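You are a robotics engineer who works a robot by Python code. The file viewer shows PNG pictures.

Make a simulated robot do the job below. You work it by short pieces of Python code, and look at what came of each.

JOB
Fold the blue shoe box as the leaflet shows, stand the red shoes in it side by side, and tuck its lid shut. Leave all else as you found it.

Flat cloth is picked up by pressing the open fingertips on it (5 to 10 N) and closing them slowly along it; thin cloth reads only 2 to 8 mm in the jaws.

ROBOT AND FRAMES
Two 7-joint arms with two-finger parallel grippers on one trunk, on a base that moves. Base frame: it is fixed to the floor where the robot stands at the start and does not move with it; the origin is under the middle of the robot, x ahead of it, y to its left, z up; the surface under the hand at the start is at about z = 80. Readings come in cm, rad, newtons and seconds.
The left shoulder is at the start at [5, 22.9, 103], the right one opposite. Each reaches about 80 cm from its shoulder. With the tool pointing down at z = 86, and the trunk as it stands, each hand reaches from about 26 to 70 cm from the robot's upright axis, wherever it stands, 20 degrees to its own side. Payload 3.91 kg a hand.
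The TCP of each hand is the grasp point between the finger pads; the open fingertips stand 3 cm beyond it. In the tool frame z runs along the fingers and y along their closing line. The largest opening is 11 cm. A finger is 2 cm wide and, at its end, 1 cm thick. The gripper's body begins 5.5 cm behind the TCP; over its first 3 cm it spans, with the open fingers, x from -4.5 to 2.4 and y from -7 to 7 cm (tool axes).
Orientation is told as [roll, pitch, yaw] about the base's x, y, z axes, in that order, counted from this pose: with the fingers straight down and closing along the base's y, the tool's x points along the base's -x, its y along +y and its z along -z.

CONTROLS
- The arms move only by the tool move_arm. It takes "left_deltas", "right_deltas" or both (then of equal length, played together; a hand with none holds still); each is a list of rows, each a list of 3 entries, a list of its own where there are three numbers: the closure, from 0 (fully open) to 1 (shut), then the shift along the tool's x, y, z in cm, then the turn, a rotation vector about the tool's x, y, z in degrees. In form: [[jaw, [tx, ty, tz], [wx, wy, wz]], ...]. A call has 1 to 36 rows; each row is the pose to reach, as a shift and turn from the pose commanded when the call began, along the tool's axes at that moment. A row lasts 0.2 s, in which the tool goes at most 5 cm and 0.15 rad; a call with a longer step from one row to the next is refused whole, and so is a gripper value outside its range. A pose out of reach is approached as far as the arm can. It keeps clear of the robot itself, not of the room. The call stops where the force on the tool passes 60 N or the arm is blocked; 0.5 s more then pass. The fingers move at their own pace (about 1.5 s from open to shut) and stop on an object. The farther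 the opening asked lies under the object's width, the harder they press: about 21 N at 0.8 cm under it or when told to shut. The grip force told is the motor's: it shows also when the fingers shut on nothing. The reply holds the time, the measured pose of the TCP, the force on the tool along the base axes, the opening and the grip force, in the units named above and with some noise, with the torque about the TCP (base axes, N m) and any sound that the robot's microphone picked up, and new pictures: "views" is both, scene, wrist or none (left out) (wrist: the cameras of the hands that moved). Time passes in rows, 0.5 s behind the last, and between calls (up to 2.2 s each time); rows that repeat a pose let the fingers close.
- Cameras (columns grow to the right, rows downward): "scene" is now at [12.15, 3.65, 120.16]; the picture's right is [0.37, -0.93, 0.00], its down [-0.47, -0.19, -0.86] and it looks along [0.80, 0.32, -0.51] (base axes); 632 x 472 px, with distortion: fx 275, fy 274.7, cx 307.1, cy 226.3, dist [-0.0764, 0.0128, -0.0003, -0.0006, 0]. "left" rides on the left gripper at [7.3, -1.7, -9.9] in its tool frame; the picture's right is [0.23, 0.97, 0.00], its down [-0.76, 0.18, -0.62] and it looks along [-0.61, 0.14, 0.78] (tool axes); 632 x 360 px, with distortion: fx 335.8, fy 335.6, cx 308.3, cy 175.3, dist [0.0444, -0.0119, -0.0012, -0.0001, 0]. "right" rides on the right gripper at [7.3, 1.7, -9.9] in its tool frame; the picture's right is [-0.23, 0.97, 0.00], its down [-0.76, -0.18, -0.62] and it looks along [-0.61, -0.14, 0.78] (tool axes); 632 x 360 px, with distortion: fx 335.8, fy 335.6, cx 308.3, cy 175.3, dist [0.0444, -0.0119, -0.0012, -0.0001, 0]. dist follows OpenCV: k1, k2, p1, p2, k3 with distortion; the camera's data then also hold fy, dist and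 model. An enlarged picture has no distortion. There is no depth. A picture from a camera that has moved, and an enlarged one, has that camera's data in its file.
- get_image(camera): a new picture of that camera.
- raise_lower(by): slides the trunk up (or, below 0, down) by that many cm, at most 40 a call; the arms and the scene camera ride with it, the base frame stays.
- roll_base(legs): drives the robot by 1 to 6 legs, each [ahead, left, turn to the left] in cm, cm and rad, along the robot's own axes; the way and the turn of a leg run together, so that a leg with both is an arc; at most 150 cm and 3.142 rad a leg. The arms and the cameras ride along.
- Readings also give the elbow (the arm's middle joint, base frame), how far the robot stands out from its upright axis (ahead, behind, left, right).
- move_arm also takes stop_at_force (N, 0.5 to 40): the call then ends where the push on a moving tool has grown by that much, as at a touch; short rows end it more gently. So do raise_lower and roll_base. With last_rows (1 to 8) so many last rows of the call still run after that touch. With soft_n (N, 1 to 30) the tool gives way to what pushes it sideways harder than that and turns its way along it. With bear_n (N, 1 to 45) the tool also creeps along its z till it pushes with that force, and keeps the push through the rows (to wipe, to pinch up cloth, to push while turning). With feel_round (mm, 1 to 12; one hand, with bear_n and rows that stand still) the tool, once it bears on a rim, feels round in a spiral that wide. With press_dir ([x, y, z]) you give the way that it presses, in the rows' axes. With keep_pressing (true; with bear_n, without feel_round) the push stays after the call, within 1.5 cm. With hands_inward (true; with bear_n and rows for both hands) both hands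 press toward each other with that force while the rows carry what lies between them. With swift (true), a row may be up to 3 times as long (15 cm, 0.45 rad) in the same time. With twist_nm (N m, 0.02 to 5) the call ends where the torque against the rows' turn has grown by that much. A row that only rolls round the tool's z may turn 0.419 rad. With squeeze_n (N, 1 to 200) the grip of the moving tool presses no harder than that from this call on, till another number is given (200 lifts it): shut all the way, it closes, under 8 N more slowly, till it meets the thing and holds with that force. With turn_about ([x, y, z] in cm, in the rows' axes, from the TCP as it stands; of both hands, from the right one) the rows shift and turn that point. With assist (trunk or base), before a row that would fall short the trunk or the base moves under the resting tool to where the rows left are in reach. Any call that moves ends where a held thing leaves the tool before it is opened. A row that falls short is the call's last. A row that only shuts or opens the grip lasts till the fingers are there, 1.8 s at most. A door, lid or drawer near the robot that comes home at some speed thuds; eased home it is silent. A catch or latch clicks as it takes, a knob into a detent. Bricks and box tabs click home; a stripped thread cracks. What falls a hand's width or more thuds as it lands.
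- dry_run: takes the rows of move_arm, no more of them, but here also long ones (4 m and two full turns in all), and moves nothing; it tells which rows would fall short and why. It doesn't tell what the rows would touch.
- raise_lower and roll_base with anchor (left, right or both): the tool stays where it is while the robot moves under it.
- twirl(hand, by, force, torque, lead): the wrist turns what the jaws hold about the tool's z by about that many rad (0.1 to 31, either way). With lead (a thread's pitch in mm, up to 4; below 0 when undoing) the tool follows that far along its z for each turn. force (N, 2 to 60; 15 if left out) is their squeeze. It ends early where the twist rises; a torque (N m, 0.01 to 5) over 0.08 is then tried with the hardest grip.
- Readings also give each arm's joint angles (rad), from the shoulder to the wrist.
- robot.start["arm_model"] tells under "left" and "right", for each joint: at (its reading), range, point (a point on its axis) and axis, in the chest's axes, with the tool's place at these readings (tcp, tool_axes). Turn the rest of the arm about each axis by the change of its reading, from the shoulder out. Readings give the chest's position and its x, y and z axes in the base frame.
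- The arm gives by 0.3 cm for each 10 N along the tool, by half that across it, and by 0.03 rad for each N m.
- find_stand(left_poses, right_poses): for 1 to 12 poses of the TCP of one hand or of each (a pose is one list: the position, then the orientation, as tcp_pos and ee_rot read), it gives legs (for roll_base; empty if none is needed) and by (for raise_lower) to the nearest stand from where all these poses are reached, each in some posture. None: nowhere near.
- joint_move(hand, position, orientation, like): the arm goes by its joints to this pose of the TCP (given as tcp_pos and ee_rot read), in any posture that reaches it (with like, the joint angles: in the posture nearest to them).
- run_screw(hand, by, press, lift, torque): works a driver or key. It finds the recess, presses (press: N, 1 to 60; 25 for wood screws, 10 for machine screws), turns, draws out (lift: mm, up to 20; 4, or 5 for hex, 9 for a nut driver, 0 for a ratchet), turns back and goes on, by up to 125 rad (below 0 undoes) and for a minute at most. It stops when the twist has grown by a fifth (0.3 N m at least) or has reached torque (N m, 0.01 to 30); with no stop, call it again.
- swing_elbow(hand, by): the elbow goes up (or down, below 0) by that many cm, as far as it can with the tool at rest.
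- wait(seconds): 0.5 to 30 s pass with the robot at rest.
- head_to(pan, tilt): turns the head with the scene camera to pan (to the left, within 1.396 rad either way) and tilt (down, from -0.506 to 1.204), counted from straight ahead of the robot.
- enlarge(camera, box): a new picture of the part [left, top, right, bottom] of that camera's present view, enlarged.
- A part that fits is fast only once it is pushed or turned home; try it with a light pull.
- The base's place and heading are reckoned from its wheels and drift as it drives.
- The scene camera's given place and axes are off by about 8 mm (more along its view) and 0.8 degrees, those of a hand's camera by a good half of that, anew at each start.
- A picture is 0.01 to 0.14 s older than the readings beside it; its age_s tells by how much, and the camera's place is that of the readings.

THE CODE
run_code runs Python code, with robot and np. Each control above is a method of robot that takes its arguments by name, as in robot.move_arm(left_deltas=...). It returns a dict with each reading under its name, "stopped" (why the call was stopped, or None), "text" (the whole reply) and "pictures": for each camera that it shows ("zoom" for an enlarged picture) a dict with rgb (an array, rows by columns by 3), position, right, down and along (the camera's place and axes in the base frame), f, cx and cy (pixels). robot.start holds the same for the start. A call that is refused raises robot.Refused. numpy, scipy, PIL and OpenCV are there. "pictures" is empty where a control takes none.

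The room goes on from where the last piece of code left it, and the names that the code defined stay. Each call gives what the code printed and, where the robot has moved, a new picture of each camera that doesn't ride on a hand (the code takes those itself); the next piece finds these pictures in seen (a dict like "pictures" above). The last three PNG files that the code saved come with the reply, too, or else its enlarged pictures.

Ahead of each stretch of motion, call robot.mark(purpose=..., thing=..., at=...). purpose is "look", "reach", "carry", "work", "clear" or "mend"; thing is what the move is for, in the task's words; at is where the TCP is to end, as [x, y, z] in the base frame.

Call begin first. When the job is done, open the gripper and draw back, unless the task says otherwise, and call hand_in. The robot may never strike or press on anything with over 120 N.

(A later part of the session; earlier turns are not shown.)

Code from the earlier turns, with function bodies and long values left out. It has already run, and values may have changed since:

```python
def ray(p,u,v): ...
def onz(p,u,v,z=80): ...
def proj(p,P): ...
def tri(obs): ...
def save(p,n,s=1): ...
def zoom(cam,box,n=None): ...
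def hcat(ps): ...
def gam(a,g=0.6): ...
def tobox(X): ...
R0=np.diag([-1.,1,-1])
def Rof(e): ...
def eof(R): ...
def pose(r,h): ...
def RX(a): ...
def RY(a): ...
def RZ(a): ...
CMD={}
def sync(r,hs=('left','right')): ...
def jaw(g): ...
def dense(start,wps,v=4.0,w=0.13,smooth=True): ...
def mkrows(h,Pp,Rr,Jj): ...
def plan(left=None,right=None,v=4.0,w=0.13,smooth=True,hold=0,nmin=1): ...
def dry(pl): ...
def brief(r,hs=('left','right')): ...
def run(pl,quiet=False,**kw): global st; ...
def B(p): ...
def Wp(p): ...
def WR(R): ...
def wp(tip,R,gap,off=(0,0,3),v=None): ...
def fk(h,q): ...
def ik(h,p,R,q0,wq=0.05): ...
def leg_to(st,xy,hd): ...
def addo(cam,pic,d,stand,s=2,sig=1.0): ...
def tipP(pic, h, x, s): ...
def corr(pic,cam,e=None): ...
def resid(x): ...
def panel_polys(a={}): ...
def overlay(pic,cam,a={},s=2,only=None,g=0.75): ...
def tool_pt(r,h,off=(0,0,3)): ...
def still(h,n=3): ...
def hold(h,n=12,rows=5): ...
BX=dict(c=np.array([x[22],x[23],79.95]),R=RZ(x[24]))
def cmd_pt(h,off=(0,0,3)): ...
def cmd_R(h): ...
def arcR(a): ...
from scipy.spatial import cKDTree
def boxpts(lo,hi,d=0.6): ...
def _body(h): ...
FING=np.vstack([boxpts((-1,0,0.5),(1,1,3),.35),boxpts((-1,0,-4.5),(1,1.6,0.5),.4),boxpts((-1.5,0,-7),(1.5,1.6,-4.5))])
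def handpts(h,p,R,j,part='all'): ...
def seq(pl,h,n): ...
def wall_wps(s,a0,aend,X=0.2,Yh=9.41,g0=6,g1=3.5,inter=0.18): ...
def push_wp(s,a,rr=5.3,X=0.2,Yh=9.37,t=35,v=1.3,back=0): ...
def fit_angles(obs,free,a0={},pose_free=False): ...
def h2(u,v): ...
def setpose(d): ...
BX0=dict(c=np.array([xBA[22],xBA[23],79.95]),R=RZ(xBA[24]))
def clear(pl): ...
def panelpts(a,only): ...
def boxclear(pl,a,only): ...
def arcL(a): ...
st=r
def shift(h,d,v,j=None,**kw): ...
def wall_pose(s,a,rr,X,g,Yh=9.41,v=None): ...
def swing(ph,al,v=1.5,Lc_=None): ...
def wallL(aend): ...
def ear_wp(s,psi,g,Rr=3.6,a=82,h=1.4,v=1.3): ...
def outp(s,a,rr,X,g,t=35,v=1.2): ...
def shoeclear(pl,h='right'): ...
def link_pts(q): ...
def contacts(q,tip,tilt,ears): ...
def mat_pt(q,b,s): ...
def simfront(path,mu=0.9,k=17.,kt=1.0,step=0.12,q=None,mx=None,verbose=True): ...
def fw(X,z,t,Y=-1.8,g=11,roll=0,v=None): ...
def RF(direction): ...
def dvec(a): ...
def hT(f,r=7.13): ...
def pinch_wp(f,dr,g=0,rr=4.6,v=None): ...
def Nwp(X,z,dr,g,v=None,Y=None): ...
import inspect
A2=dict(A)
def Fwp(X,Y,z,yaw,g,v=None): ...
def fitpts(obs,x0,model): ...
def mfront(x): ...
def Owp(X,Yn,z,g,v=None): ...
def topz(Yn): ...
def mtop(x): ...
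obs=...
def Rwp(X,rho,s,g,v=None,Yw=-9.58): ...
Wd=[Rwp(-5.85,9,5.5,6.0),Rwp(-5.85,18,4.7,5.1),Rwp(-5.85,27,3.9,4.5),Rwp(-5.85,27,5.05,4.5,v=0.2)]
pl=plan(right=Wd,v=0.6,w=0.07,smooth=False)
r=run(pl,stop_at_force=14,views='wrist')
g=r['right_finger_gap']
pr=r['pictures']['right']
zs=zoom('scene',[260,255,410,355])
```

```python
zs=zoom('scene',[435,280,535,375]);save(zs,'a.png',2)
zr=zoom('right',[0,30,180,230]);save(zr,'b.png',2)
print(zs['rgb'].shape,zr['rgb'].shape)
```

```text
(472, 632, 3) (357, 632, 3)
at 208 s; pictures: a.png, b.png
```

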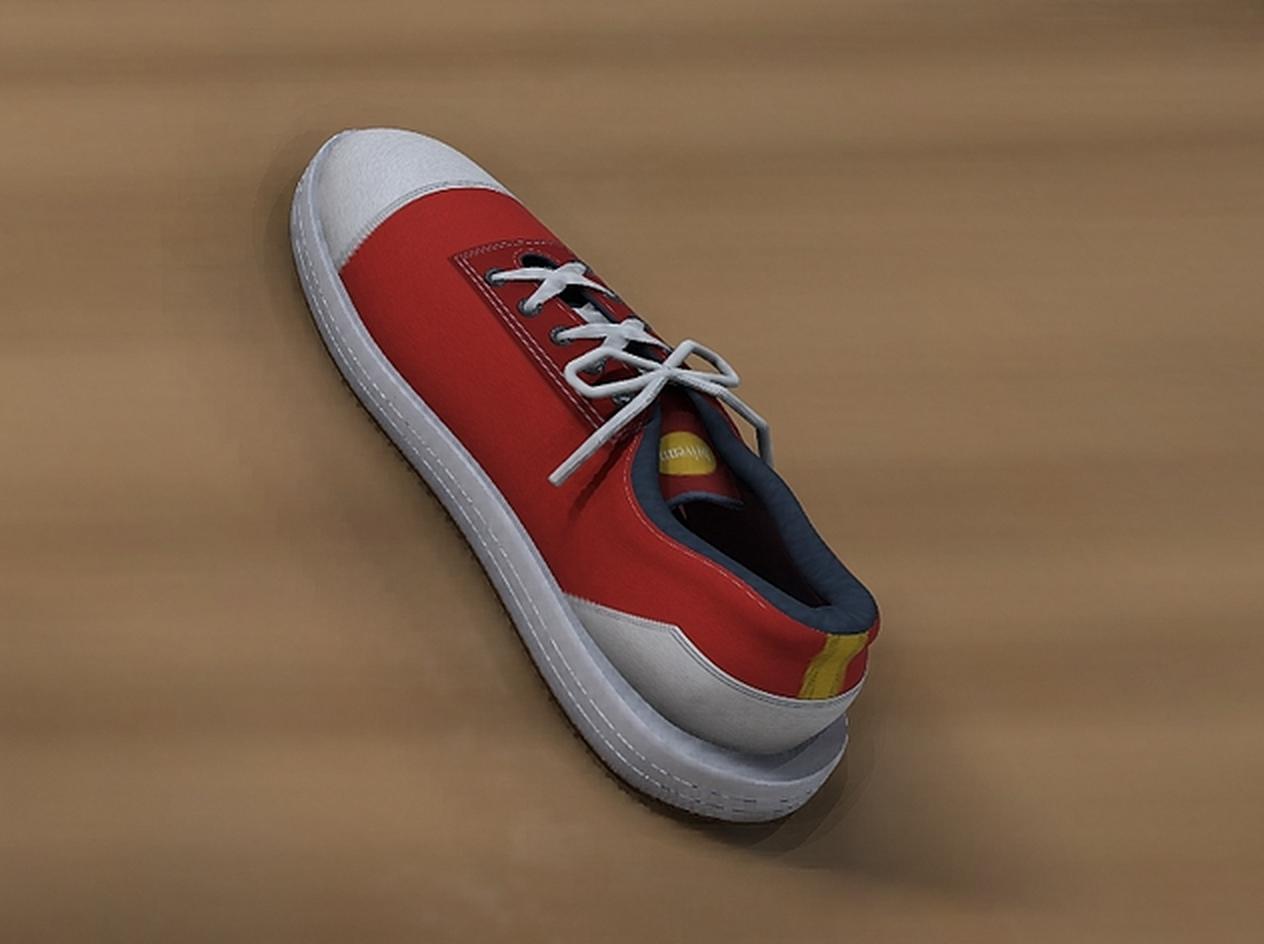

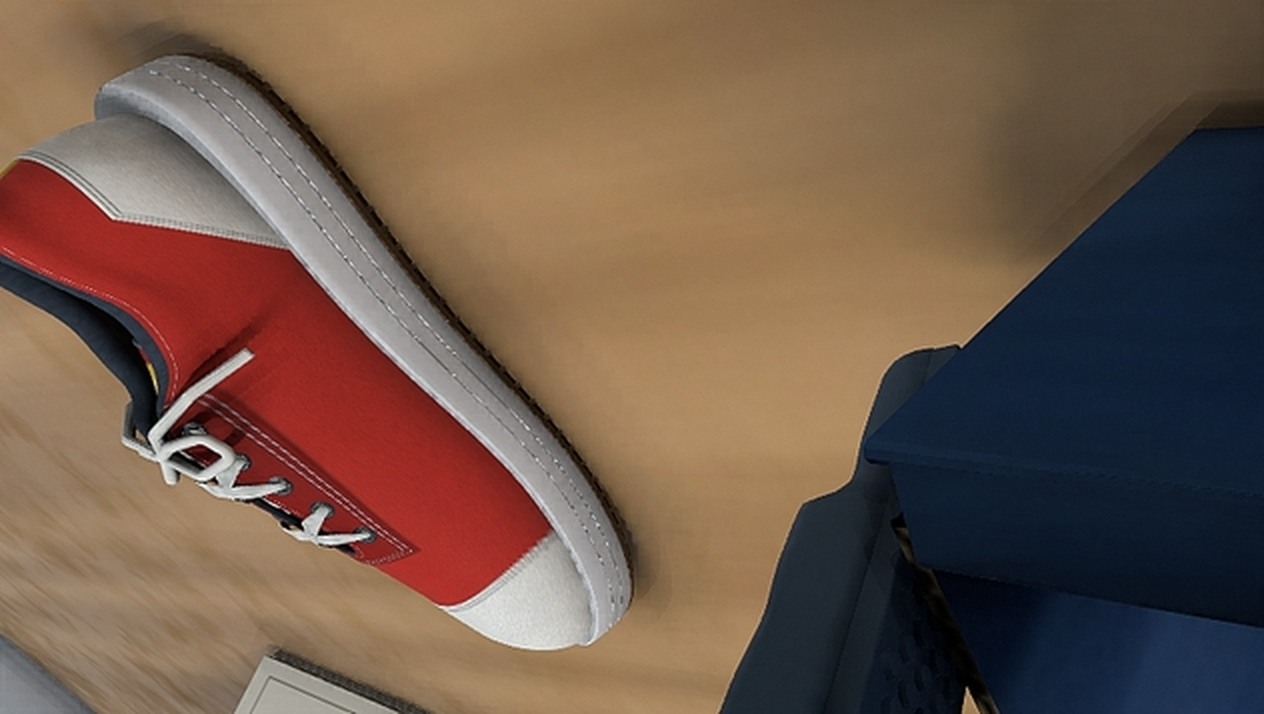

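```python
cs=corr(zs,'scene');cr=corr(zr,'right')
ft=dict(lace=((553,482),(252,356)),knot=((668,373),(157,447)),hp=((677,626),(115,219)),hpb=((565,594),(291,249)),cap=((338,270),(555,532)),eye=((494,277),(367,535)),pc=((452,255),(417,552)),yel=((800,698),(20,159)))
S1={}
for k,(a,b) in ft.items():
    X,e=tri([(cs,*h2(*a)),(cr,*h2(*b))]);S1[k]=X;print(k,X,round(X[2]-79.95,2),e)
print('sole bottom, scene');
for uv in [(745,826),(700,820),(640,795),(560,700),(500,600),(440,500),(380,420),(330,350),(298,275)]: print(onz(cs,*h2(*uv),80.05))
print('sole bottom, wrist')
for uv in [(200,52),(240,62),(300,120),(370,205),(450,305),(530,395),(590,470),(625,530),(636,570)]: print(onz(cr,*h2(*uv),80.05))
print('heel top',[onz(cs,*h2(850,633),79.95+z) for z in (5,5.5,6)])
print('toe',[onz(cs,*h2(345,130),79.95+z) for z in (1.5,2,2.5)])
print('heel sole',[onz(cs,*h2(815,790),79.95+z) for z in (1,1.5)])
print('slit front',[onz(cs,*h2(525,255),79.95+z) for z in (3.5,4,4.5)])
```

```text
lace [ 53.64 -16.03  83.61] 3.66 [np.float64(0.04), np.float64(0.04)]
knot [ 54.21 -18.33  85.45] 5.5 [np.float64(0.11), np.float64(0.11)]
hp [ 50.54 -16.18  83.58] 3.63 [np.float64(0.01), np.float64(0.01)]
hpb [ 52.36 -16.19  81.54] 1.59 [np.float64(0.0), np.float64(0.0)]
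cap [ 60.15 -16.91  81.28] 1.33 [np.float64(0.02), np.float64(0.02)]
eye [ 57.79 -17.88  83.96] 4.01 [np.float64(0.02), np.float64(0.02)]
pc [ 58.7  -17.77  83.52] 3.57 [np.float64(0.02), np.float64(0.02)]
yel [ 48.86 -17.3   83.65] 3.7 [np.float64(0.01), np.float64(0.01)]
sole bottom, scene
[ 48.21 -17.36  80.05]
[ 48.49 -16.61  80.05]
[ 49.14 -15.84  80.05]
[ 51.07 -15.67  80.05]
[ 53.13 -15.96  80.05]
[ 55.33 -16.28  80.05]
[ 57.26 -16.29  80.05]
[ 59.04 -16.35  80.05]
[ 60.94 -16.91  80.05]
sole bottom, wrist
[ 48.56 -16.47  80.05]
[ 49.17 -15.45  80.05]
[ 50.54 -15.17  80.05]
[ 52.43 -15.35  80.05]
[ 54.82 -15.67  80.05]
[ 57.26 -15.69  80.05]
[ 59.4  -15.96  80.05]
[ 61.15 -16.72  80.05]
[ 62.33 -17.81  80.05]
heel top [array([ 49.25, -18.04,  84.95]), array([ 49.08, -17.6 ,  85.45]), array([ 48.9 , -17.16,  85.95])]
toe [array([ 63.48, -19.48,  81.45]), array([ 63.16, -19.06,  81.95]), array([ 62.85, -18.63,  82.45])]
heel sole [array([ 48.23, -18.46,  80.95]), array([ 48.07, -18.05,  81.45])]
slit front [array([ 58.43, -19.38,  83.45]), array([ 58.15, -18.94,  83.95]), array([ 57.88, -18.49,  84.45])]
at 208 s; pictures: none, as the robot has not moved
```

```python
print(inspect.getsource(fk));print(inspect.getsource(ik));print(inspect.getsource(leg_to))
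m=robot.start['arm_model']['left']
for k in m: print(k,m[k])
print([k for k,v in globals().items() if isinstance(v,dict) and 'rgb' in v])
p0=robot.start['pictures']['scene'];print(p0['position'],p0['along'])
save(p0,'a.png',2)
z1=zoom('scene',[220,160,340,240]);save(z1,'b.png',1.5)
```

```text
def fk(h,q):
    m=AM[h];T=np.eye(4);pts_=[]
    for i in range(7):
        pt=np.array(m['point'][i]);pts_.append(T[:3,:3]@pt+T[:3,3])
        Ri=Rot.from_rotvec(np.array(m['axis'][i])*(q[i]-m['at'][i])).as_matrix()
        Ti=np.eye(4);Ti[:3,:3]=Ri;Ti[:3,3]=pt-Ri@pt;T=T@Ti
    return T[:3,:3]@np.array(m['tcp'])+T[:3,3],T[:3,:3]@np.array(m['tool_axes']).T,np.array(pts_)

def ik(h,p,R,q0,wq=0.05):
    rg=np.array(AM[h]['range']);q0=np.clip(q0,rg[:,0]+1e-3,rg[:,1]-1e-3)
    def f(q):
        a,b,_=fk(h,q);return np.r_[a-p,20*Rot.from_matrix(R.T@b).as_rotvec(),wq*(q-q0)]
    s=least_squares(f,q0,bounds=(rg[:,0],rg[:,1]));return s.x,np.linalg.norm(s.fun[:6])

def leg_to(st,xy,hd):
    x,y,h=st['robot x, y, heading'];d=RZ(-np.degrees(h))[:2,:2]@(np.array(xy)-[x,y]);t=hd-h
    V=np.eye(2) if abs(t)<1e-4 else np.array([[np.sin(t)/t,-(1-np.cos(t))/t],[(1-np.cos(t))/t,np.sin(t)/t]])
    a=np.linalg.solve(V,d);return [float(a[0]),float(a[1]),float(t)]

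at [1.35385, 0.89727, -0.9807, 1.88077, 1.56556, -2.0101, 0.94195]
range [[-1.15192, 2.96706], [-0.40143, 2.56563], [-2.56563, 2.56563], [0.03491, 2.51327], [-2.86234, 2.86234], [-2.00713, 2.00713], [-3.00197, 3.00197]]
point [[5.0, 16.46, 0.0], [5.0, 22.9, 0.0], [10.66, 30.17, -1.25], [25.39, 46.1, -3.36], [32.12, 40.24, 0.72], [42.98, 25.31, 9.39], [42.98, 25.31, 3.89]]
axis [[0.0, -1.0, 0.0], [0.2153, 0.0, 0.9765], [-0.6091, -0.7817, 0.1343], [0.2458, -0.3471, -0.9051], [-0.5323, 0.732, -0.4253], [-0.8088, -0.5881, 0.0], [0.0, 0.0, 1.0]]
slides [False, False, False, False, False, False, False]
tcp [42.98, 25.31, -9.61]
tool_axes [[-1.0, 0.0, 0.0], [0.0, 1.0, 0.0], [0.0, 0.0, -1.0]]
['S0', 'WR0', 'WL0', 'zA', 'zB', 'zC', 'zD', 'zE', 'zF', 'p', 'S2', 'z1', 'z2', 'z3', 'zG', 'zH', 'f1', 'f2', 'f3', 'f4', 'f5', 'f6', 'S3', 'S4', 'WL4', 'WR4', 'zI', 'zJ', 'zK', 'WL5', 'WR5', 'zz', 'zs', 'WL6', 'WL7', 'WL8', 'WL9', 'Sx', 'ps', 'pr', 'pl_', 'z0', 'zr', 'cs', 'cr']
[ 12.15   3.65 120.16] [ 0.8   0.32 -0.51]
at 208 s; pictures: a.png, b.png
```

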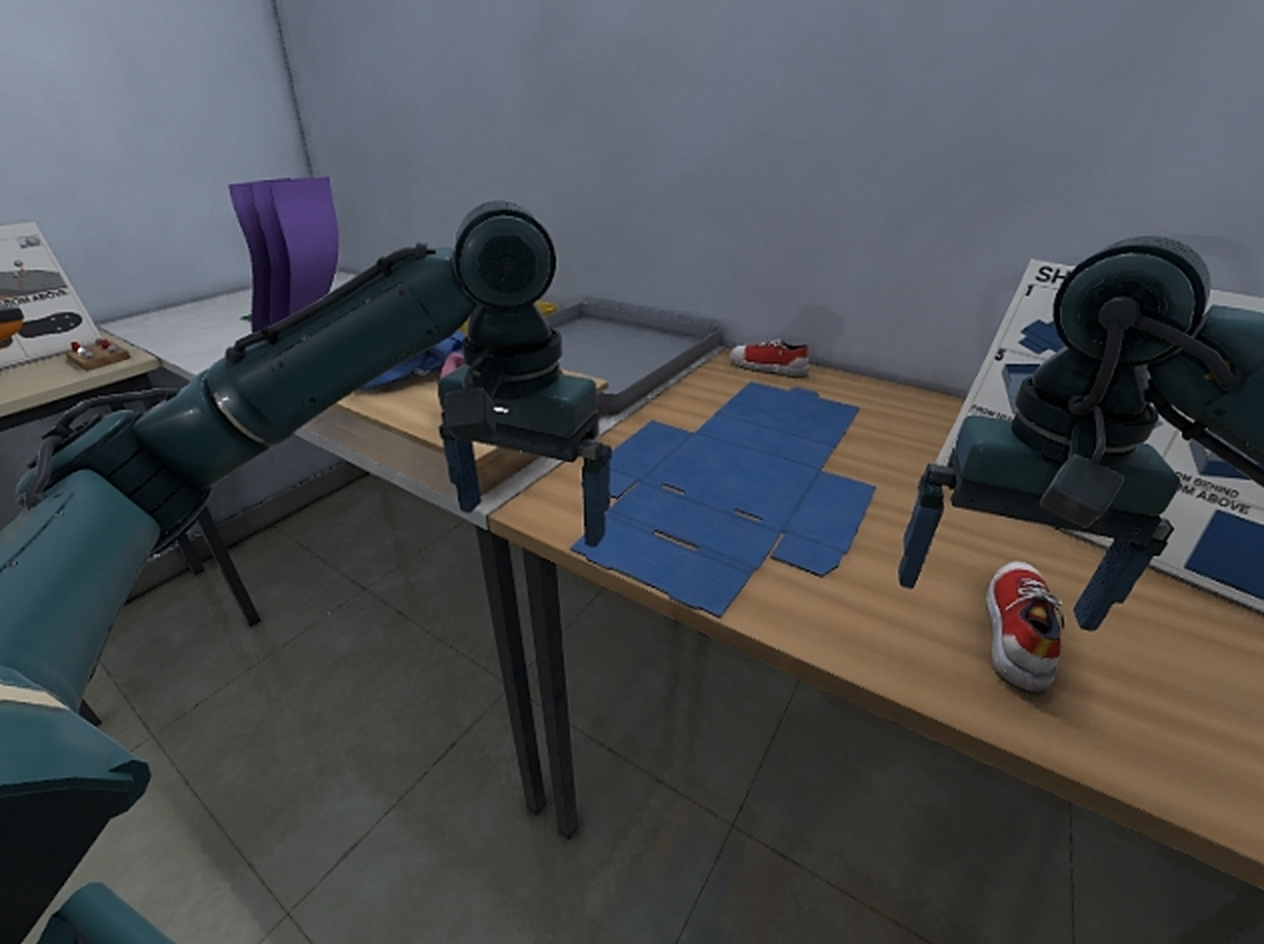

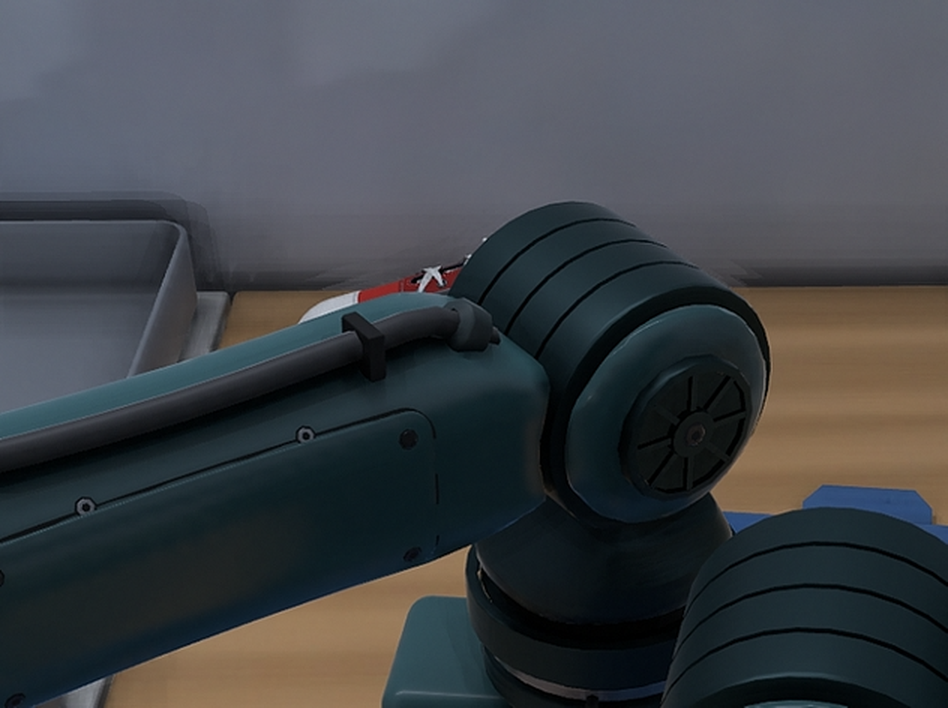

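```python
def twp(p,R,g,v=None): return wp(p,R,g,off=(0,0,0),v=v)
def wwp(p,yaw,g,v=None,R=None):
    x=[np.array(p,float),RZ(yaw)@R0 if R is None else R,jaw(g)];return x+[v] if v else x
sync(st);CMD['right'][2]=jaw(4.5);CMD['left'][2]=jaw(7.3)
pL=B(CMD['left'][0]);RL=cmd_R('left');print(pL)
G1=np.array([54.8,-18.35,79.95+3.9])
WL_=[twp(pL+[0,0,1.3],RL,7.3,v=0.7),twp(pL+[0,0.3,4.5],RL,7.9,v=1.6),twp(pL+[0.3,0.8,9.5],RL,8,v=2.4),twp((7.5,10,17),RZ(-160)@R0,8),twp((10,19,21),RF(75),7.5)]
WR_=[twp((-5.2,-8.6,6.4),RX(-23)@R0,5.0,v=0.9),twp((-4.8,-9.3,9.5),RX(-14)@R0,5.6,v=1.6),twp((-4.6,-10.5,13),RX(-6)@R0,6.2,v=2.2),wwp(G1+[1.5,9,11],-10,7.2),wwp(G1+[0,0,8],-5,7.5)]
pl=plan(left=WL_,right=WR_,v=3.2,w=0.12);dry(pl);clear(pl)
A3=dict(f=89,t=88,i=93,sL=88,sR=88,eL=90,eR=90)
boxclear(pl,A3,['sL','sR','f','t','i']);shoeclear(pl)
```

```text
[5.7  6.11 3.32]
20 rows: every row is in reach
hand-hand [ 2.3  2.3  2.6  3.3  4.1  5.3  6.9  9.3 11.9 14.1 16.8 19.9 23.2 26.5 29.5 32.1 34.4 36.7 38.9 41. ] 
lowest L,R [0.77 1.26] left to neighbour 10.4
left to ['sL', 'sR', 'f', 't', 'i'] [ 0.1  0.1  0.4  0.8  1.   2.4  4.3  6.1  7.5  7.9  8.4  9.   9.8 10.7 11.4 11.9 12.2 12.5 12.7 12.7]
right to ['sL', 'sR', 'f', 't', 'i'] [ 0.4  0.7  0.8  1.   1.1  1.2  1.3  1.9  2.7  3.1  3.4  4.1  5.6  7.4  9.  10.5 12.  13.6 15.1 16.6]
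to shoe [14.7 14.5 14.2 14.  13.8 13.6 13.4 13.2 12.9 12.1 10.8  9.2  7.7  6.4  5.7  5.5  5.   4.4  3.6  2.6]
at 208 s; pictures: scene
```

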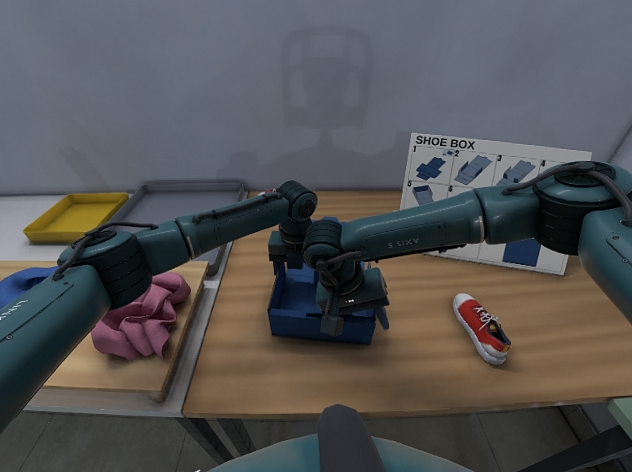

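```python
robot.mark(purpose='reach',thing='near red shoe',at=G1.tolist())
r=run(pl,views='wrist')
pr=r['pictures']['right'];pl_=r['pictures']['left'];zs=zoom('scene',[250,235,410,355])
save(pr,'a.png',2);save(overlay(zs,'scene',A3,s=2),'b.png');save(overlay(pl_,'left',A3,s=2),'c.png')
```

```text
left: box [10.03 18.64 20.34] rot [ 14.44   1.72 -89.56] F [-0.22  0.03 -1.2 ] gap 7.56 grip 0.1 q [ 1.44  0.47 -1.19  1.32  1.18 -1.68 -0.89]
right: box [ -3.84 -31.01  12.22] rot [-1.15  0.34 13.46] F [0.13 0.25 0.4 ] gap 7.48 grip 0.0 q [ 1.69  1.2  -1.79  1.97 -1.58  1.47 -2.51]
t 213.7 stopped: None ["left joints allow a turn about the tool's z of: [2.094, -4.189]", "right joints allow a turn about the tool's z of: [5.411, -0.349]"]
at 214 s; pictures: scene, a.png, b.png, c.png
```

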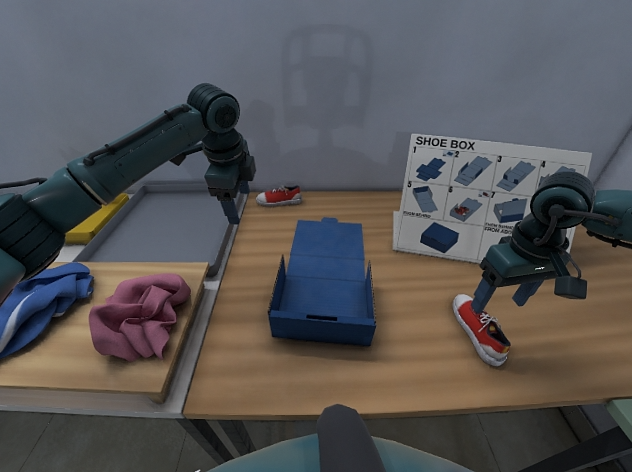

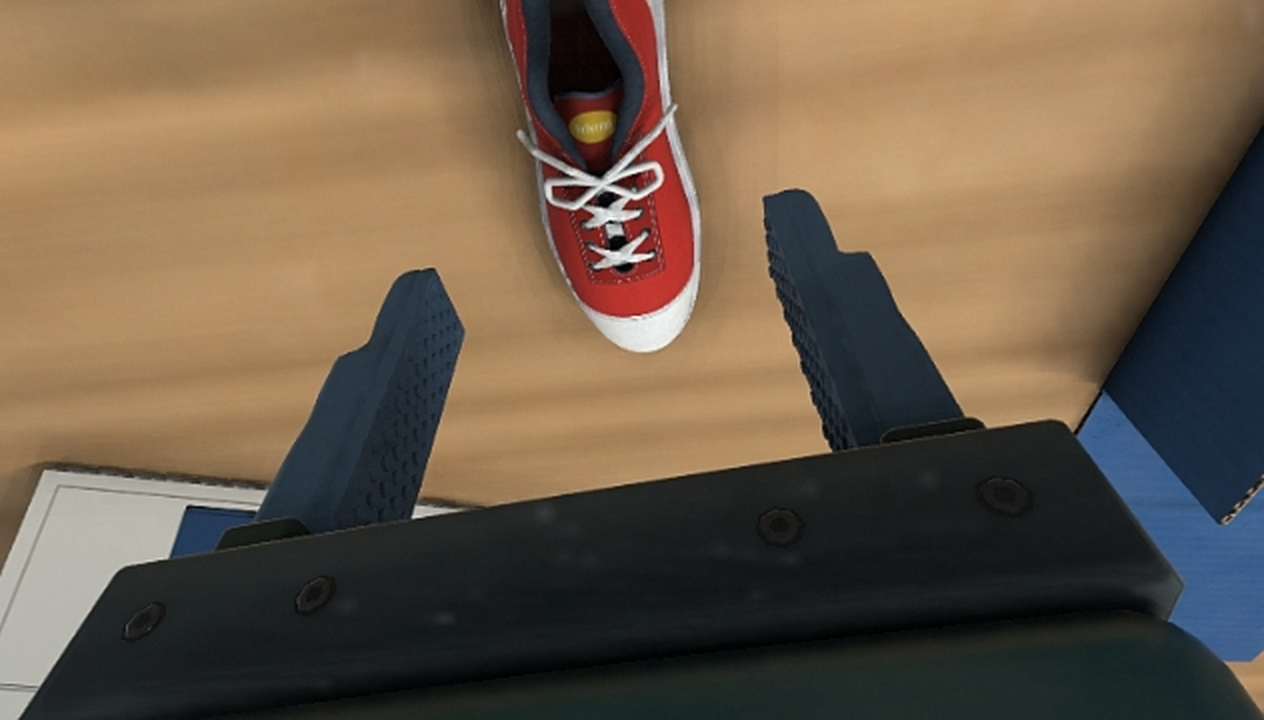

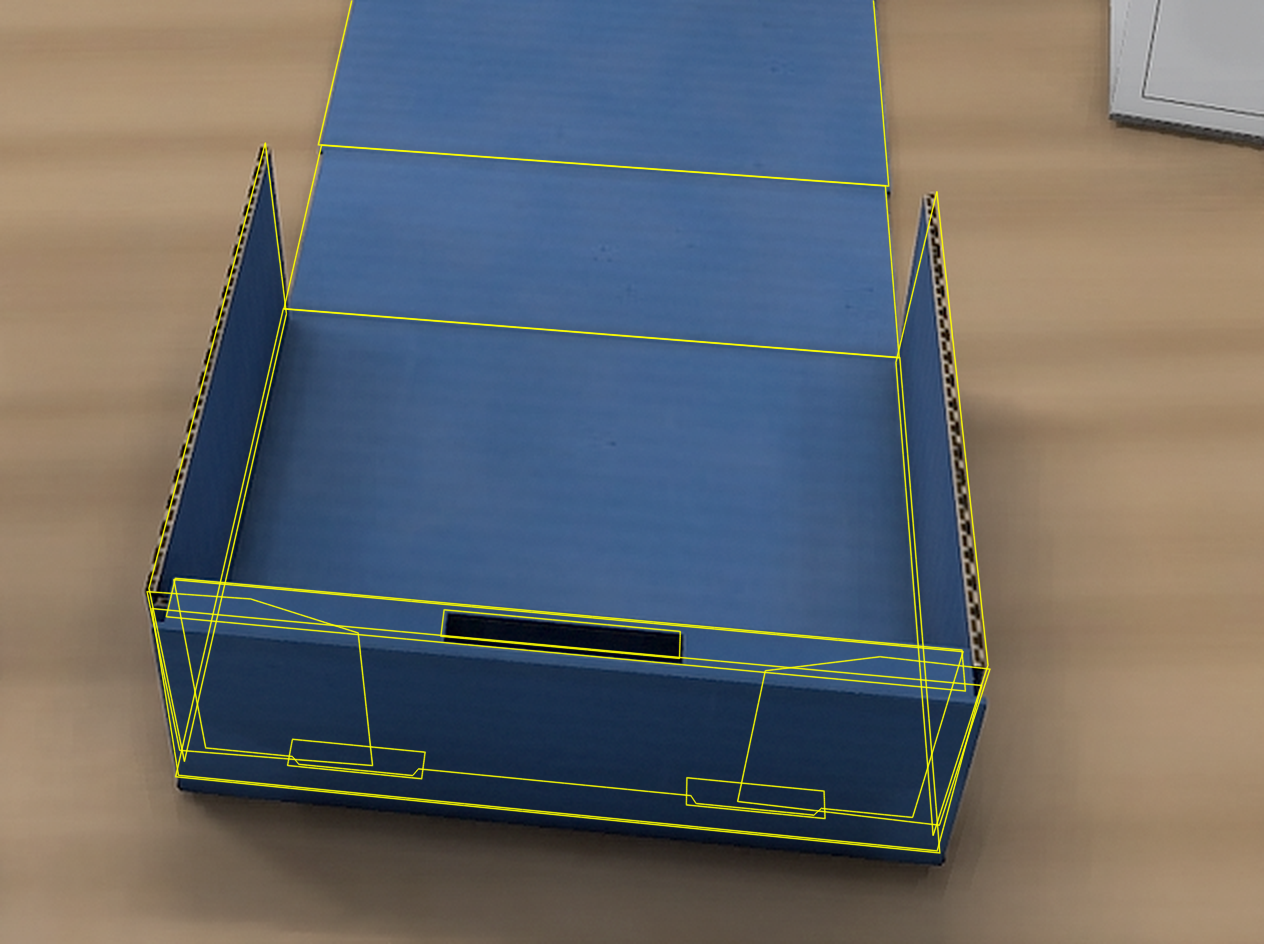

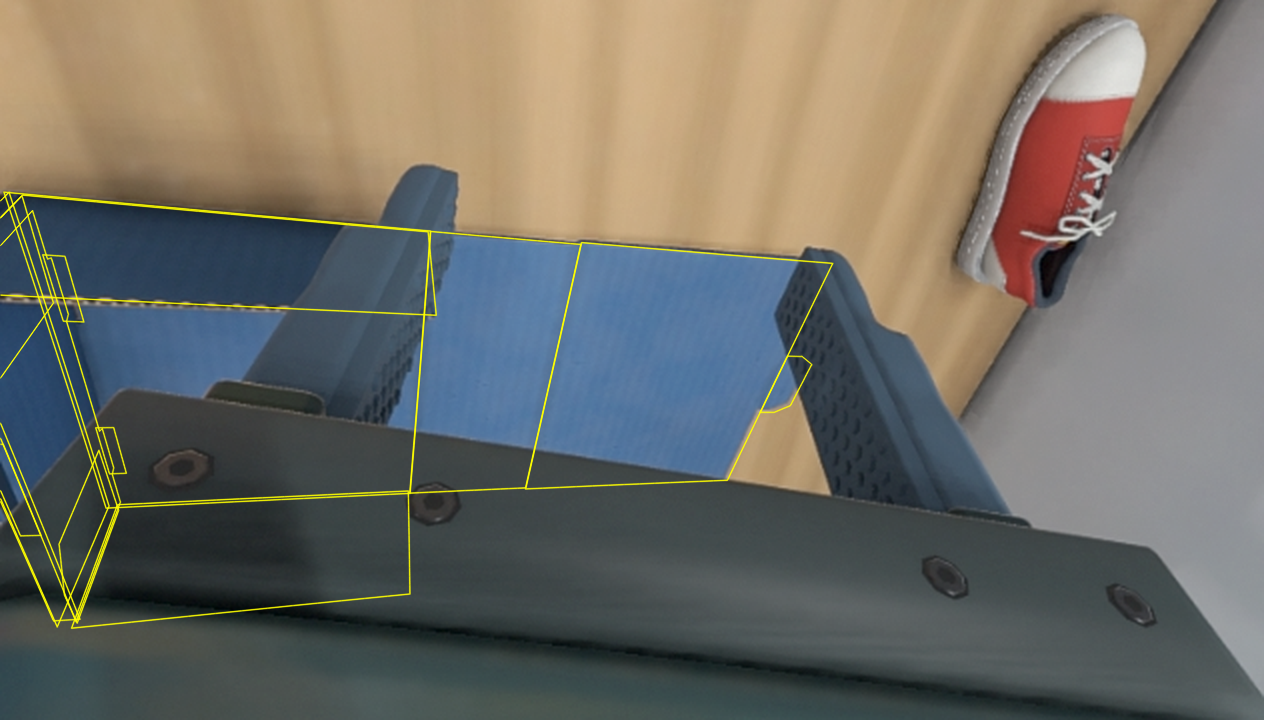

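```python
sync(st)
cr=corr(pr,'right')
for nm,L in (('left',[(662,5),(670,120),(690,180),(700,230),(696,290)]),('right',[(500,8),(520,100),(540,200),(560,268)]),('toe',[(645,352)])):
    print(nm,[onz(cr,*h2(*uv),79.95+(1.3 if nm!='toe' else 2.2))[:2] for uv in L])
print(tri([(cr,*h2(603,183)),(cs,*h2(668,373))]), tri([(cr,*h2(520,131)),(cs,*h2(768,462))]),tri([(cr,*h2(674,105)),(cs,*h2(553,482))]))
zf=zoom('scene',[245,170,315,222]);save(zf,'a.png',2)
zl=zoom('left',[450,0,632,165]);save(zl,'b.png',2)
print(zl['rgb'].shape)
```

```text
left [array([ 51.51, -15.72]), array([ 54.73, -16.35]), array([ 56.88, -16.24]), array([ 58.81, -16.36]), array([ 61.23, -17.1 ])]
right [array([ 50.16, -20.16]), array([ 52.71, -20.64]), array([ 56.02, -21.33]), array([ 58.77, -21.65])]
toe [array([ 62.83, -19.6 ])]
(array([ 54.27, -18.3 ,  85.56]), [np.float64(0.01), np.float64(0.01)]) (array([ 52.9 , -20.34,  83.78]), [np.float64(0.08), np.float64(0.08)]) (array([ 53.56, -16.01,  83.59]), [np.float64(0.04), np.float64(0.04)])
(357, 632, 3)
at 214 s; pictures: a.png, b.png
```

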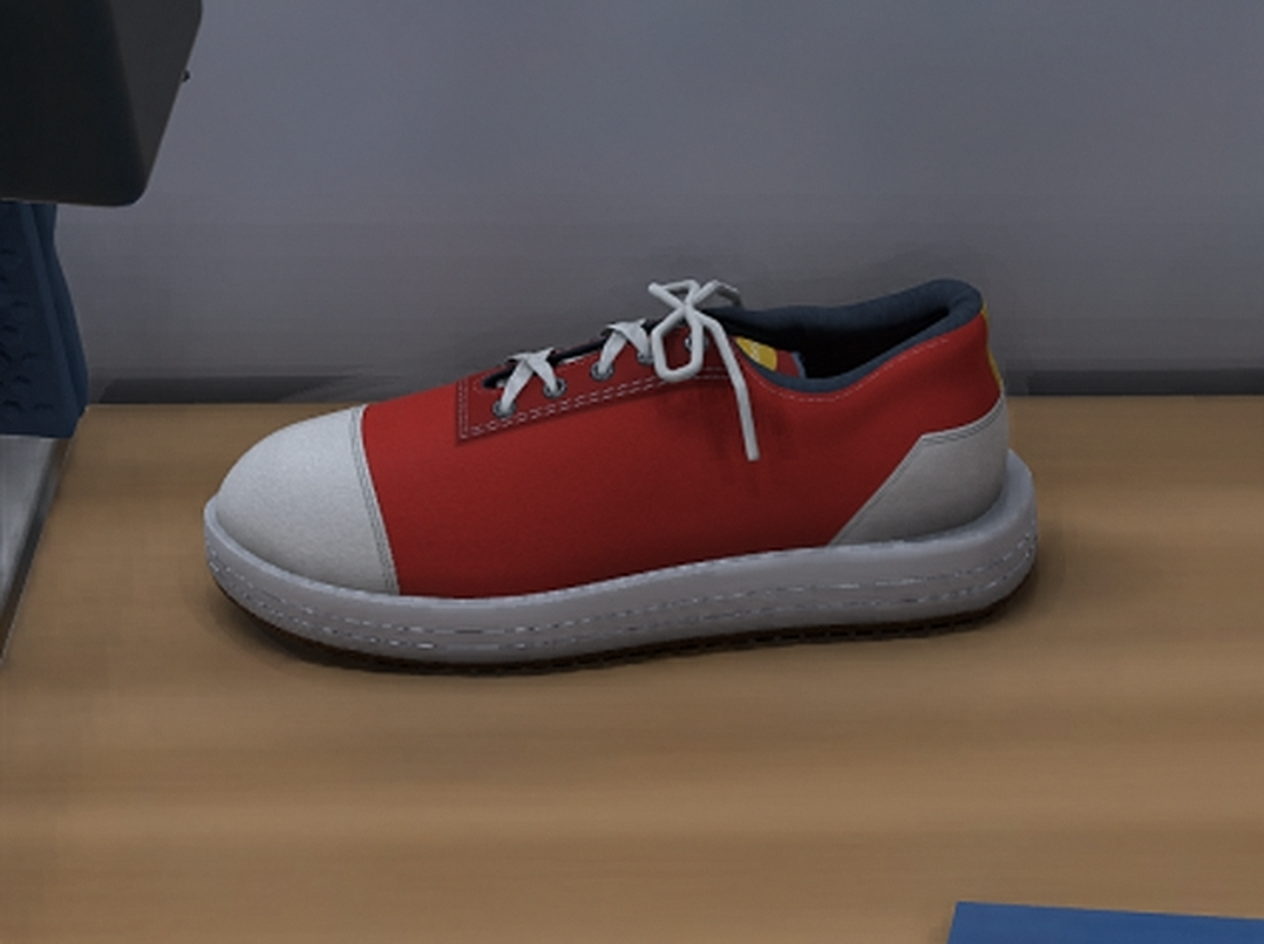

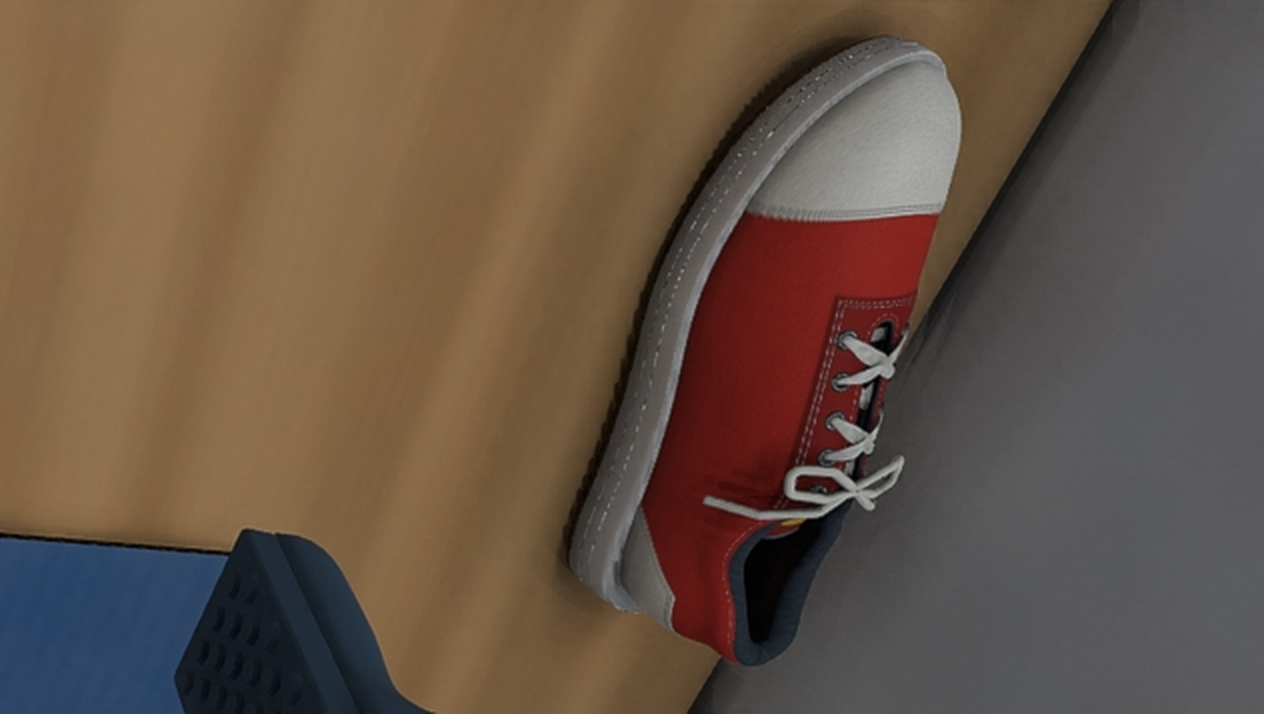

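```python
def B0(p): return BX0['R'].T@(np.array(p)-BX0['c'])
def W0(p): return BX0['c']+BX0['R']@np.array(p,float)
cf=corr(zf,'scene');cl=corr(zl,'left')
ft=dict(lace=((753,458),(707,500)),knot=((690,305),(858,493)),eye=((505,408),(847,341)),hp=((920,434),(673,598)),hpb=((829,544),(641,503)),cap=((398,594),(747,208)),pc=((456,447),(836,297)))
S2_={}
for k,(a,b) in ft.items():
    X,e=tri([(cf,*h2(*a)),(cl,*h2(*b))]);S2_[k]=X;print(k,X,B0(X),e)
print('table back edge',[B0(onz(cf,*h2(*uv),79.95)) for uv in [(100,404),(1250,396)]],[B0(onz(cl,*h2(*uv),79.95)) for uv in [(1112,2),(690,708)]])
G1=np.array([55.0,-18.65,79.95+3.75])
pl=plan(right=[wwp(G1+[0,0,3.5],-7.5,7.2),wwp(G1,-7.5,6.4,v=1.2)],v=2.2);dry(pl)
robot.mark(purpose='reach',thing='near red shoe',at=G1.tolist())
r=run(pl)
if not r['stopped']:
    r=run(shift('right',(0,0,0),1,j=1.0,hold=1),views='wrist',squeeze_n=15)
    save(r['pictures']['right'],'a.png',2)
```

```text
lace [109.57  11.13  83.57] [37.31  6.82  3.62] [np.float64(0.0), np.float64(0.0)]
knot [112.06  11.79  85.39] [39.61  7.98  5.44] [np.float64(0.0), np.float64(0.0)]
eye [111.37  15.3   84.1 ] [38.23 11.27  4.15] [np.float64(0.0), np.float64(0.0)]
hp [109.61   8.11  83.62] [37.96  3.87  3.67] [np.float64(0.04), np.float64(0.04)]
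hpb [109.63   9.84  81.53] [37.64  5.57  1.58] [np.float64(0.03), np.float64(0.03)]
cap [110.22  17.59  81.19] [36.64 13.29  1.24] [np.float64(0.01), np.float64(0.01)]
pc [111.09  16.24  83.61] [37.76 12.14  3.66] [np.float64(0.03), np.float64(0.03)]
table back edge [array([45.64, 20.2 ,  0.  ]), array([45.63, -2.32,  0.  ])] [array([45.72, 18.06,  0.  ]), array([45.67, -3.02,  0.  ])]
6 rows: every row is in reach
right: box [ -3.44 -31.3    3.72] rot [ 0.06  0.   10.94] F [0.06 0.44 0.5 ] gap 6.35 grip 0.0 q [ 1.5   1.16 -1.85  1.88 -1.7   1.26 -2.48]
t 215.6 stopped: None ["right joints allow a turn about the tool's z of: [5.411, -0.524]"]
right: box [ -3.43 -31.35   3.73] rot [ 0.06  0.   11.  ] F [ 0.22  0.92 -0.3 ] gap 5.43 grip 13.6 q [ 1.5   1.16 -1.85  1.88 -1.7   1.26 -2.48]
t 217.4 stopped: None ["right joints allow a turn about the tool's z of: [5.411, -0.524]"]
at 217 s; pictures: scene, a.png
```

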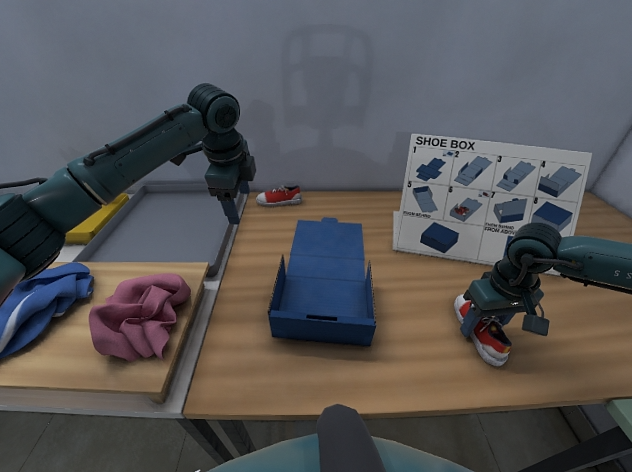

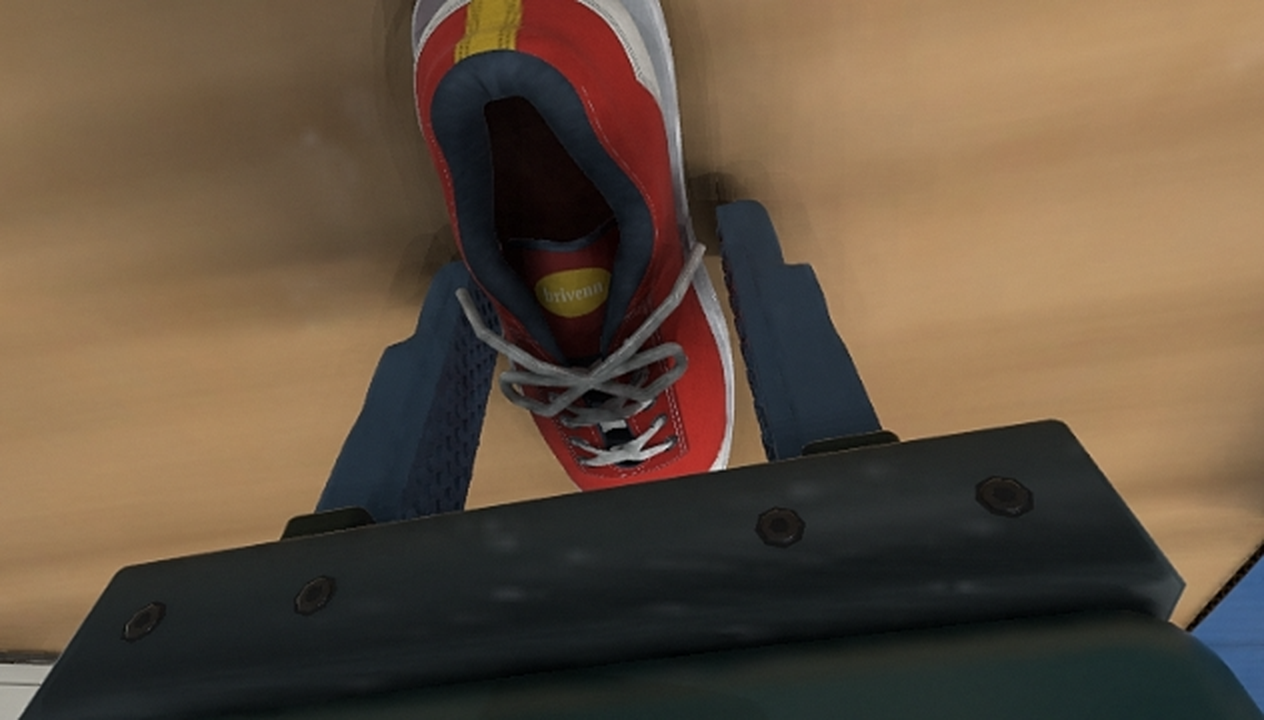

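```python
sync(st,('right',))
pr=st['pictures']['right'];cr=corr(pr,'right');p_,R_=pose(st,'right')
for uv,z in (((490,50),5.2),((590,378),5.55),((630,465),4.25),((574,292),4.7)): print(R_.T@(onz(cr,*h2(*uv),79.95+z)-p_))
zs=zoom('scene',[435,280,535,375]);save(zs,'a.png',2)
pR=B(p_);y0=np.degrees(eof(cmd_R('right')))[2];print(pR,y0)
def SW(p,yaw,v=None): return twp(p,RZ(yaw)@R0,0,v=v)
Wp1=[SW(pR+[0,0.2,3],y0,v=1.6),SW((-3.2,-27,12),y0-12),SW((-2.6,-14,15),-50),SW((-2.0,-2,14.5),-85),SW((-1.9,0.45,11.8),-90,v=2.2)]
pl=plan(right=Wp1,v=3.2,w=0.12);dry(pl);clear(pl)
SH=np.array([(x,y,z) for x in np.linspace(-8.3,7.3,17) for y in (-2.8,0,2.8) for z in (3.75,2,0)])
T=cKDTree(panelpts(A3,['sL','sR','f','t','i']))
print([round(T.query(SH@s[1].T+s[0])[0].min(),1) for s in seq(pl,'right',0)])
```

```text
[ 6.16  0.19 -1.47]
[ 1.02  0.12 -1.82]
[-2.66  0.01 -0.52]
[ 2.2   0.13 -0.97]
[ -3.43 -31.35   3.73] 10.996410960940034
18 rows: every row is in reach
hand-hand [40.9 40.6 38.7 36.  34.1 32.2 30.4 28.7 26.9 24.4 21.6 18.8 15.8 12.9 10.2  7.9  6.5  5.7] 
lowest L,R [16.22  2.13] left to neighbour 10.1
[np.float64(17.4), np.float64(17.3), np.float64(16.4), np.float64(14.6), np.float64(12.2), np.float64(9.8), np.float64(7.5), np.float64(5.6), np.float64(4.2), np.float64(3.9), np.float64(3.9), np.float64(3.9), np.float64(3.9), np.float64(3.8), np.float64(3.7), np.float64(3.5), np.float64(2.8), np.float64(1.9)]
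at 217 s; pictures: scene, a.png
```

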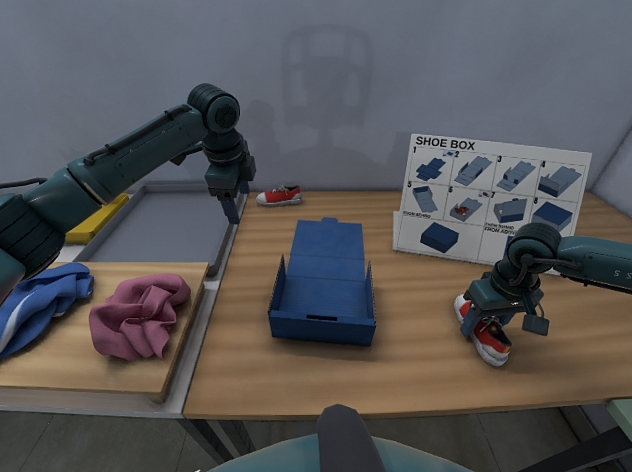

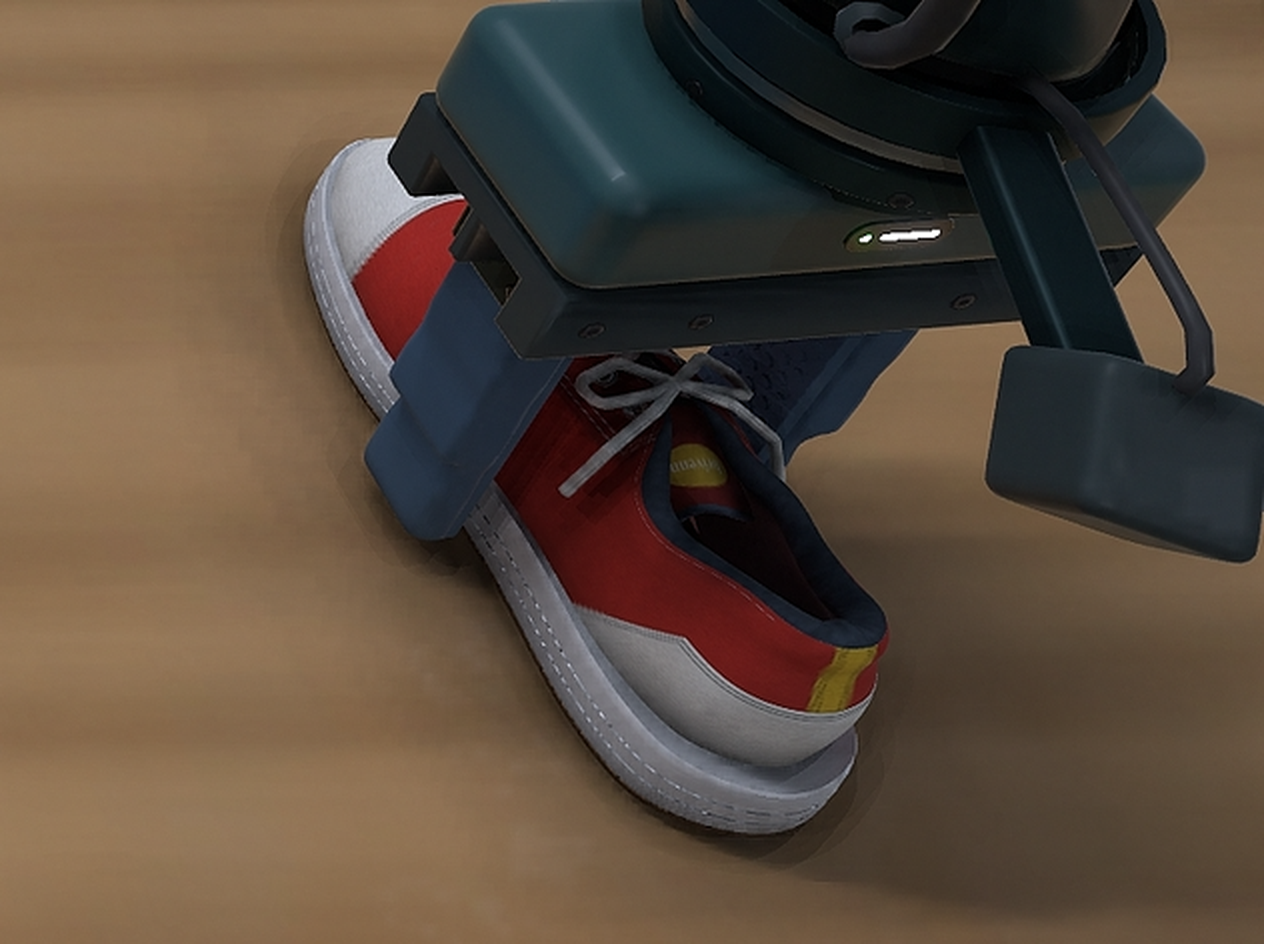

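```python
robot.mark(purpose='carry',thing='near red shoe',at=Wp((-2.15,0.45,4.0)).tolist())
r=run(pl,views='wrist')
pr=r['pictures']['right'];zs=zoom('scene',[240,215,410,355])
save(overlay(pr,'right',A3,s=2),'a.png');save(overlay(zs,'scene',A3,s=2),'b.png')
```

```text
right: box [-2.17  0.61 11.91] rot [  0.17   0.   -89.84] F [-0.54  0.03 -0.9 ] gap 5.43 grip 14.6 q [ 1.67  0.25 -1.77  1.56 -1.48  1.4  -0.19]
t 221.5 stopped: None ["right joints allow a turn about the tool's z of: [3.142, -2.793]"]
at 221 s; pictures: scene, a.png, b.png
```

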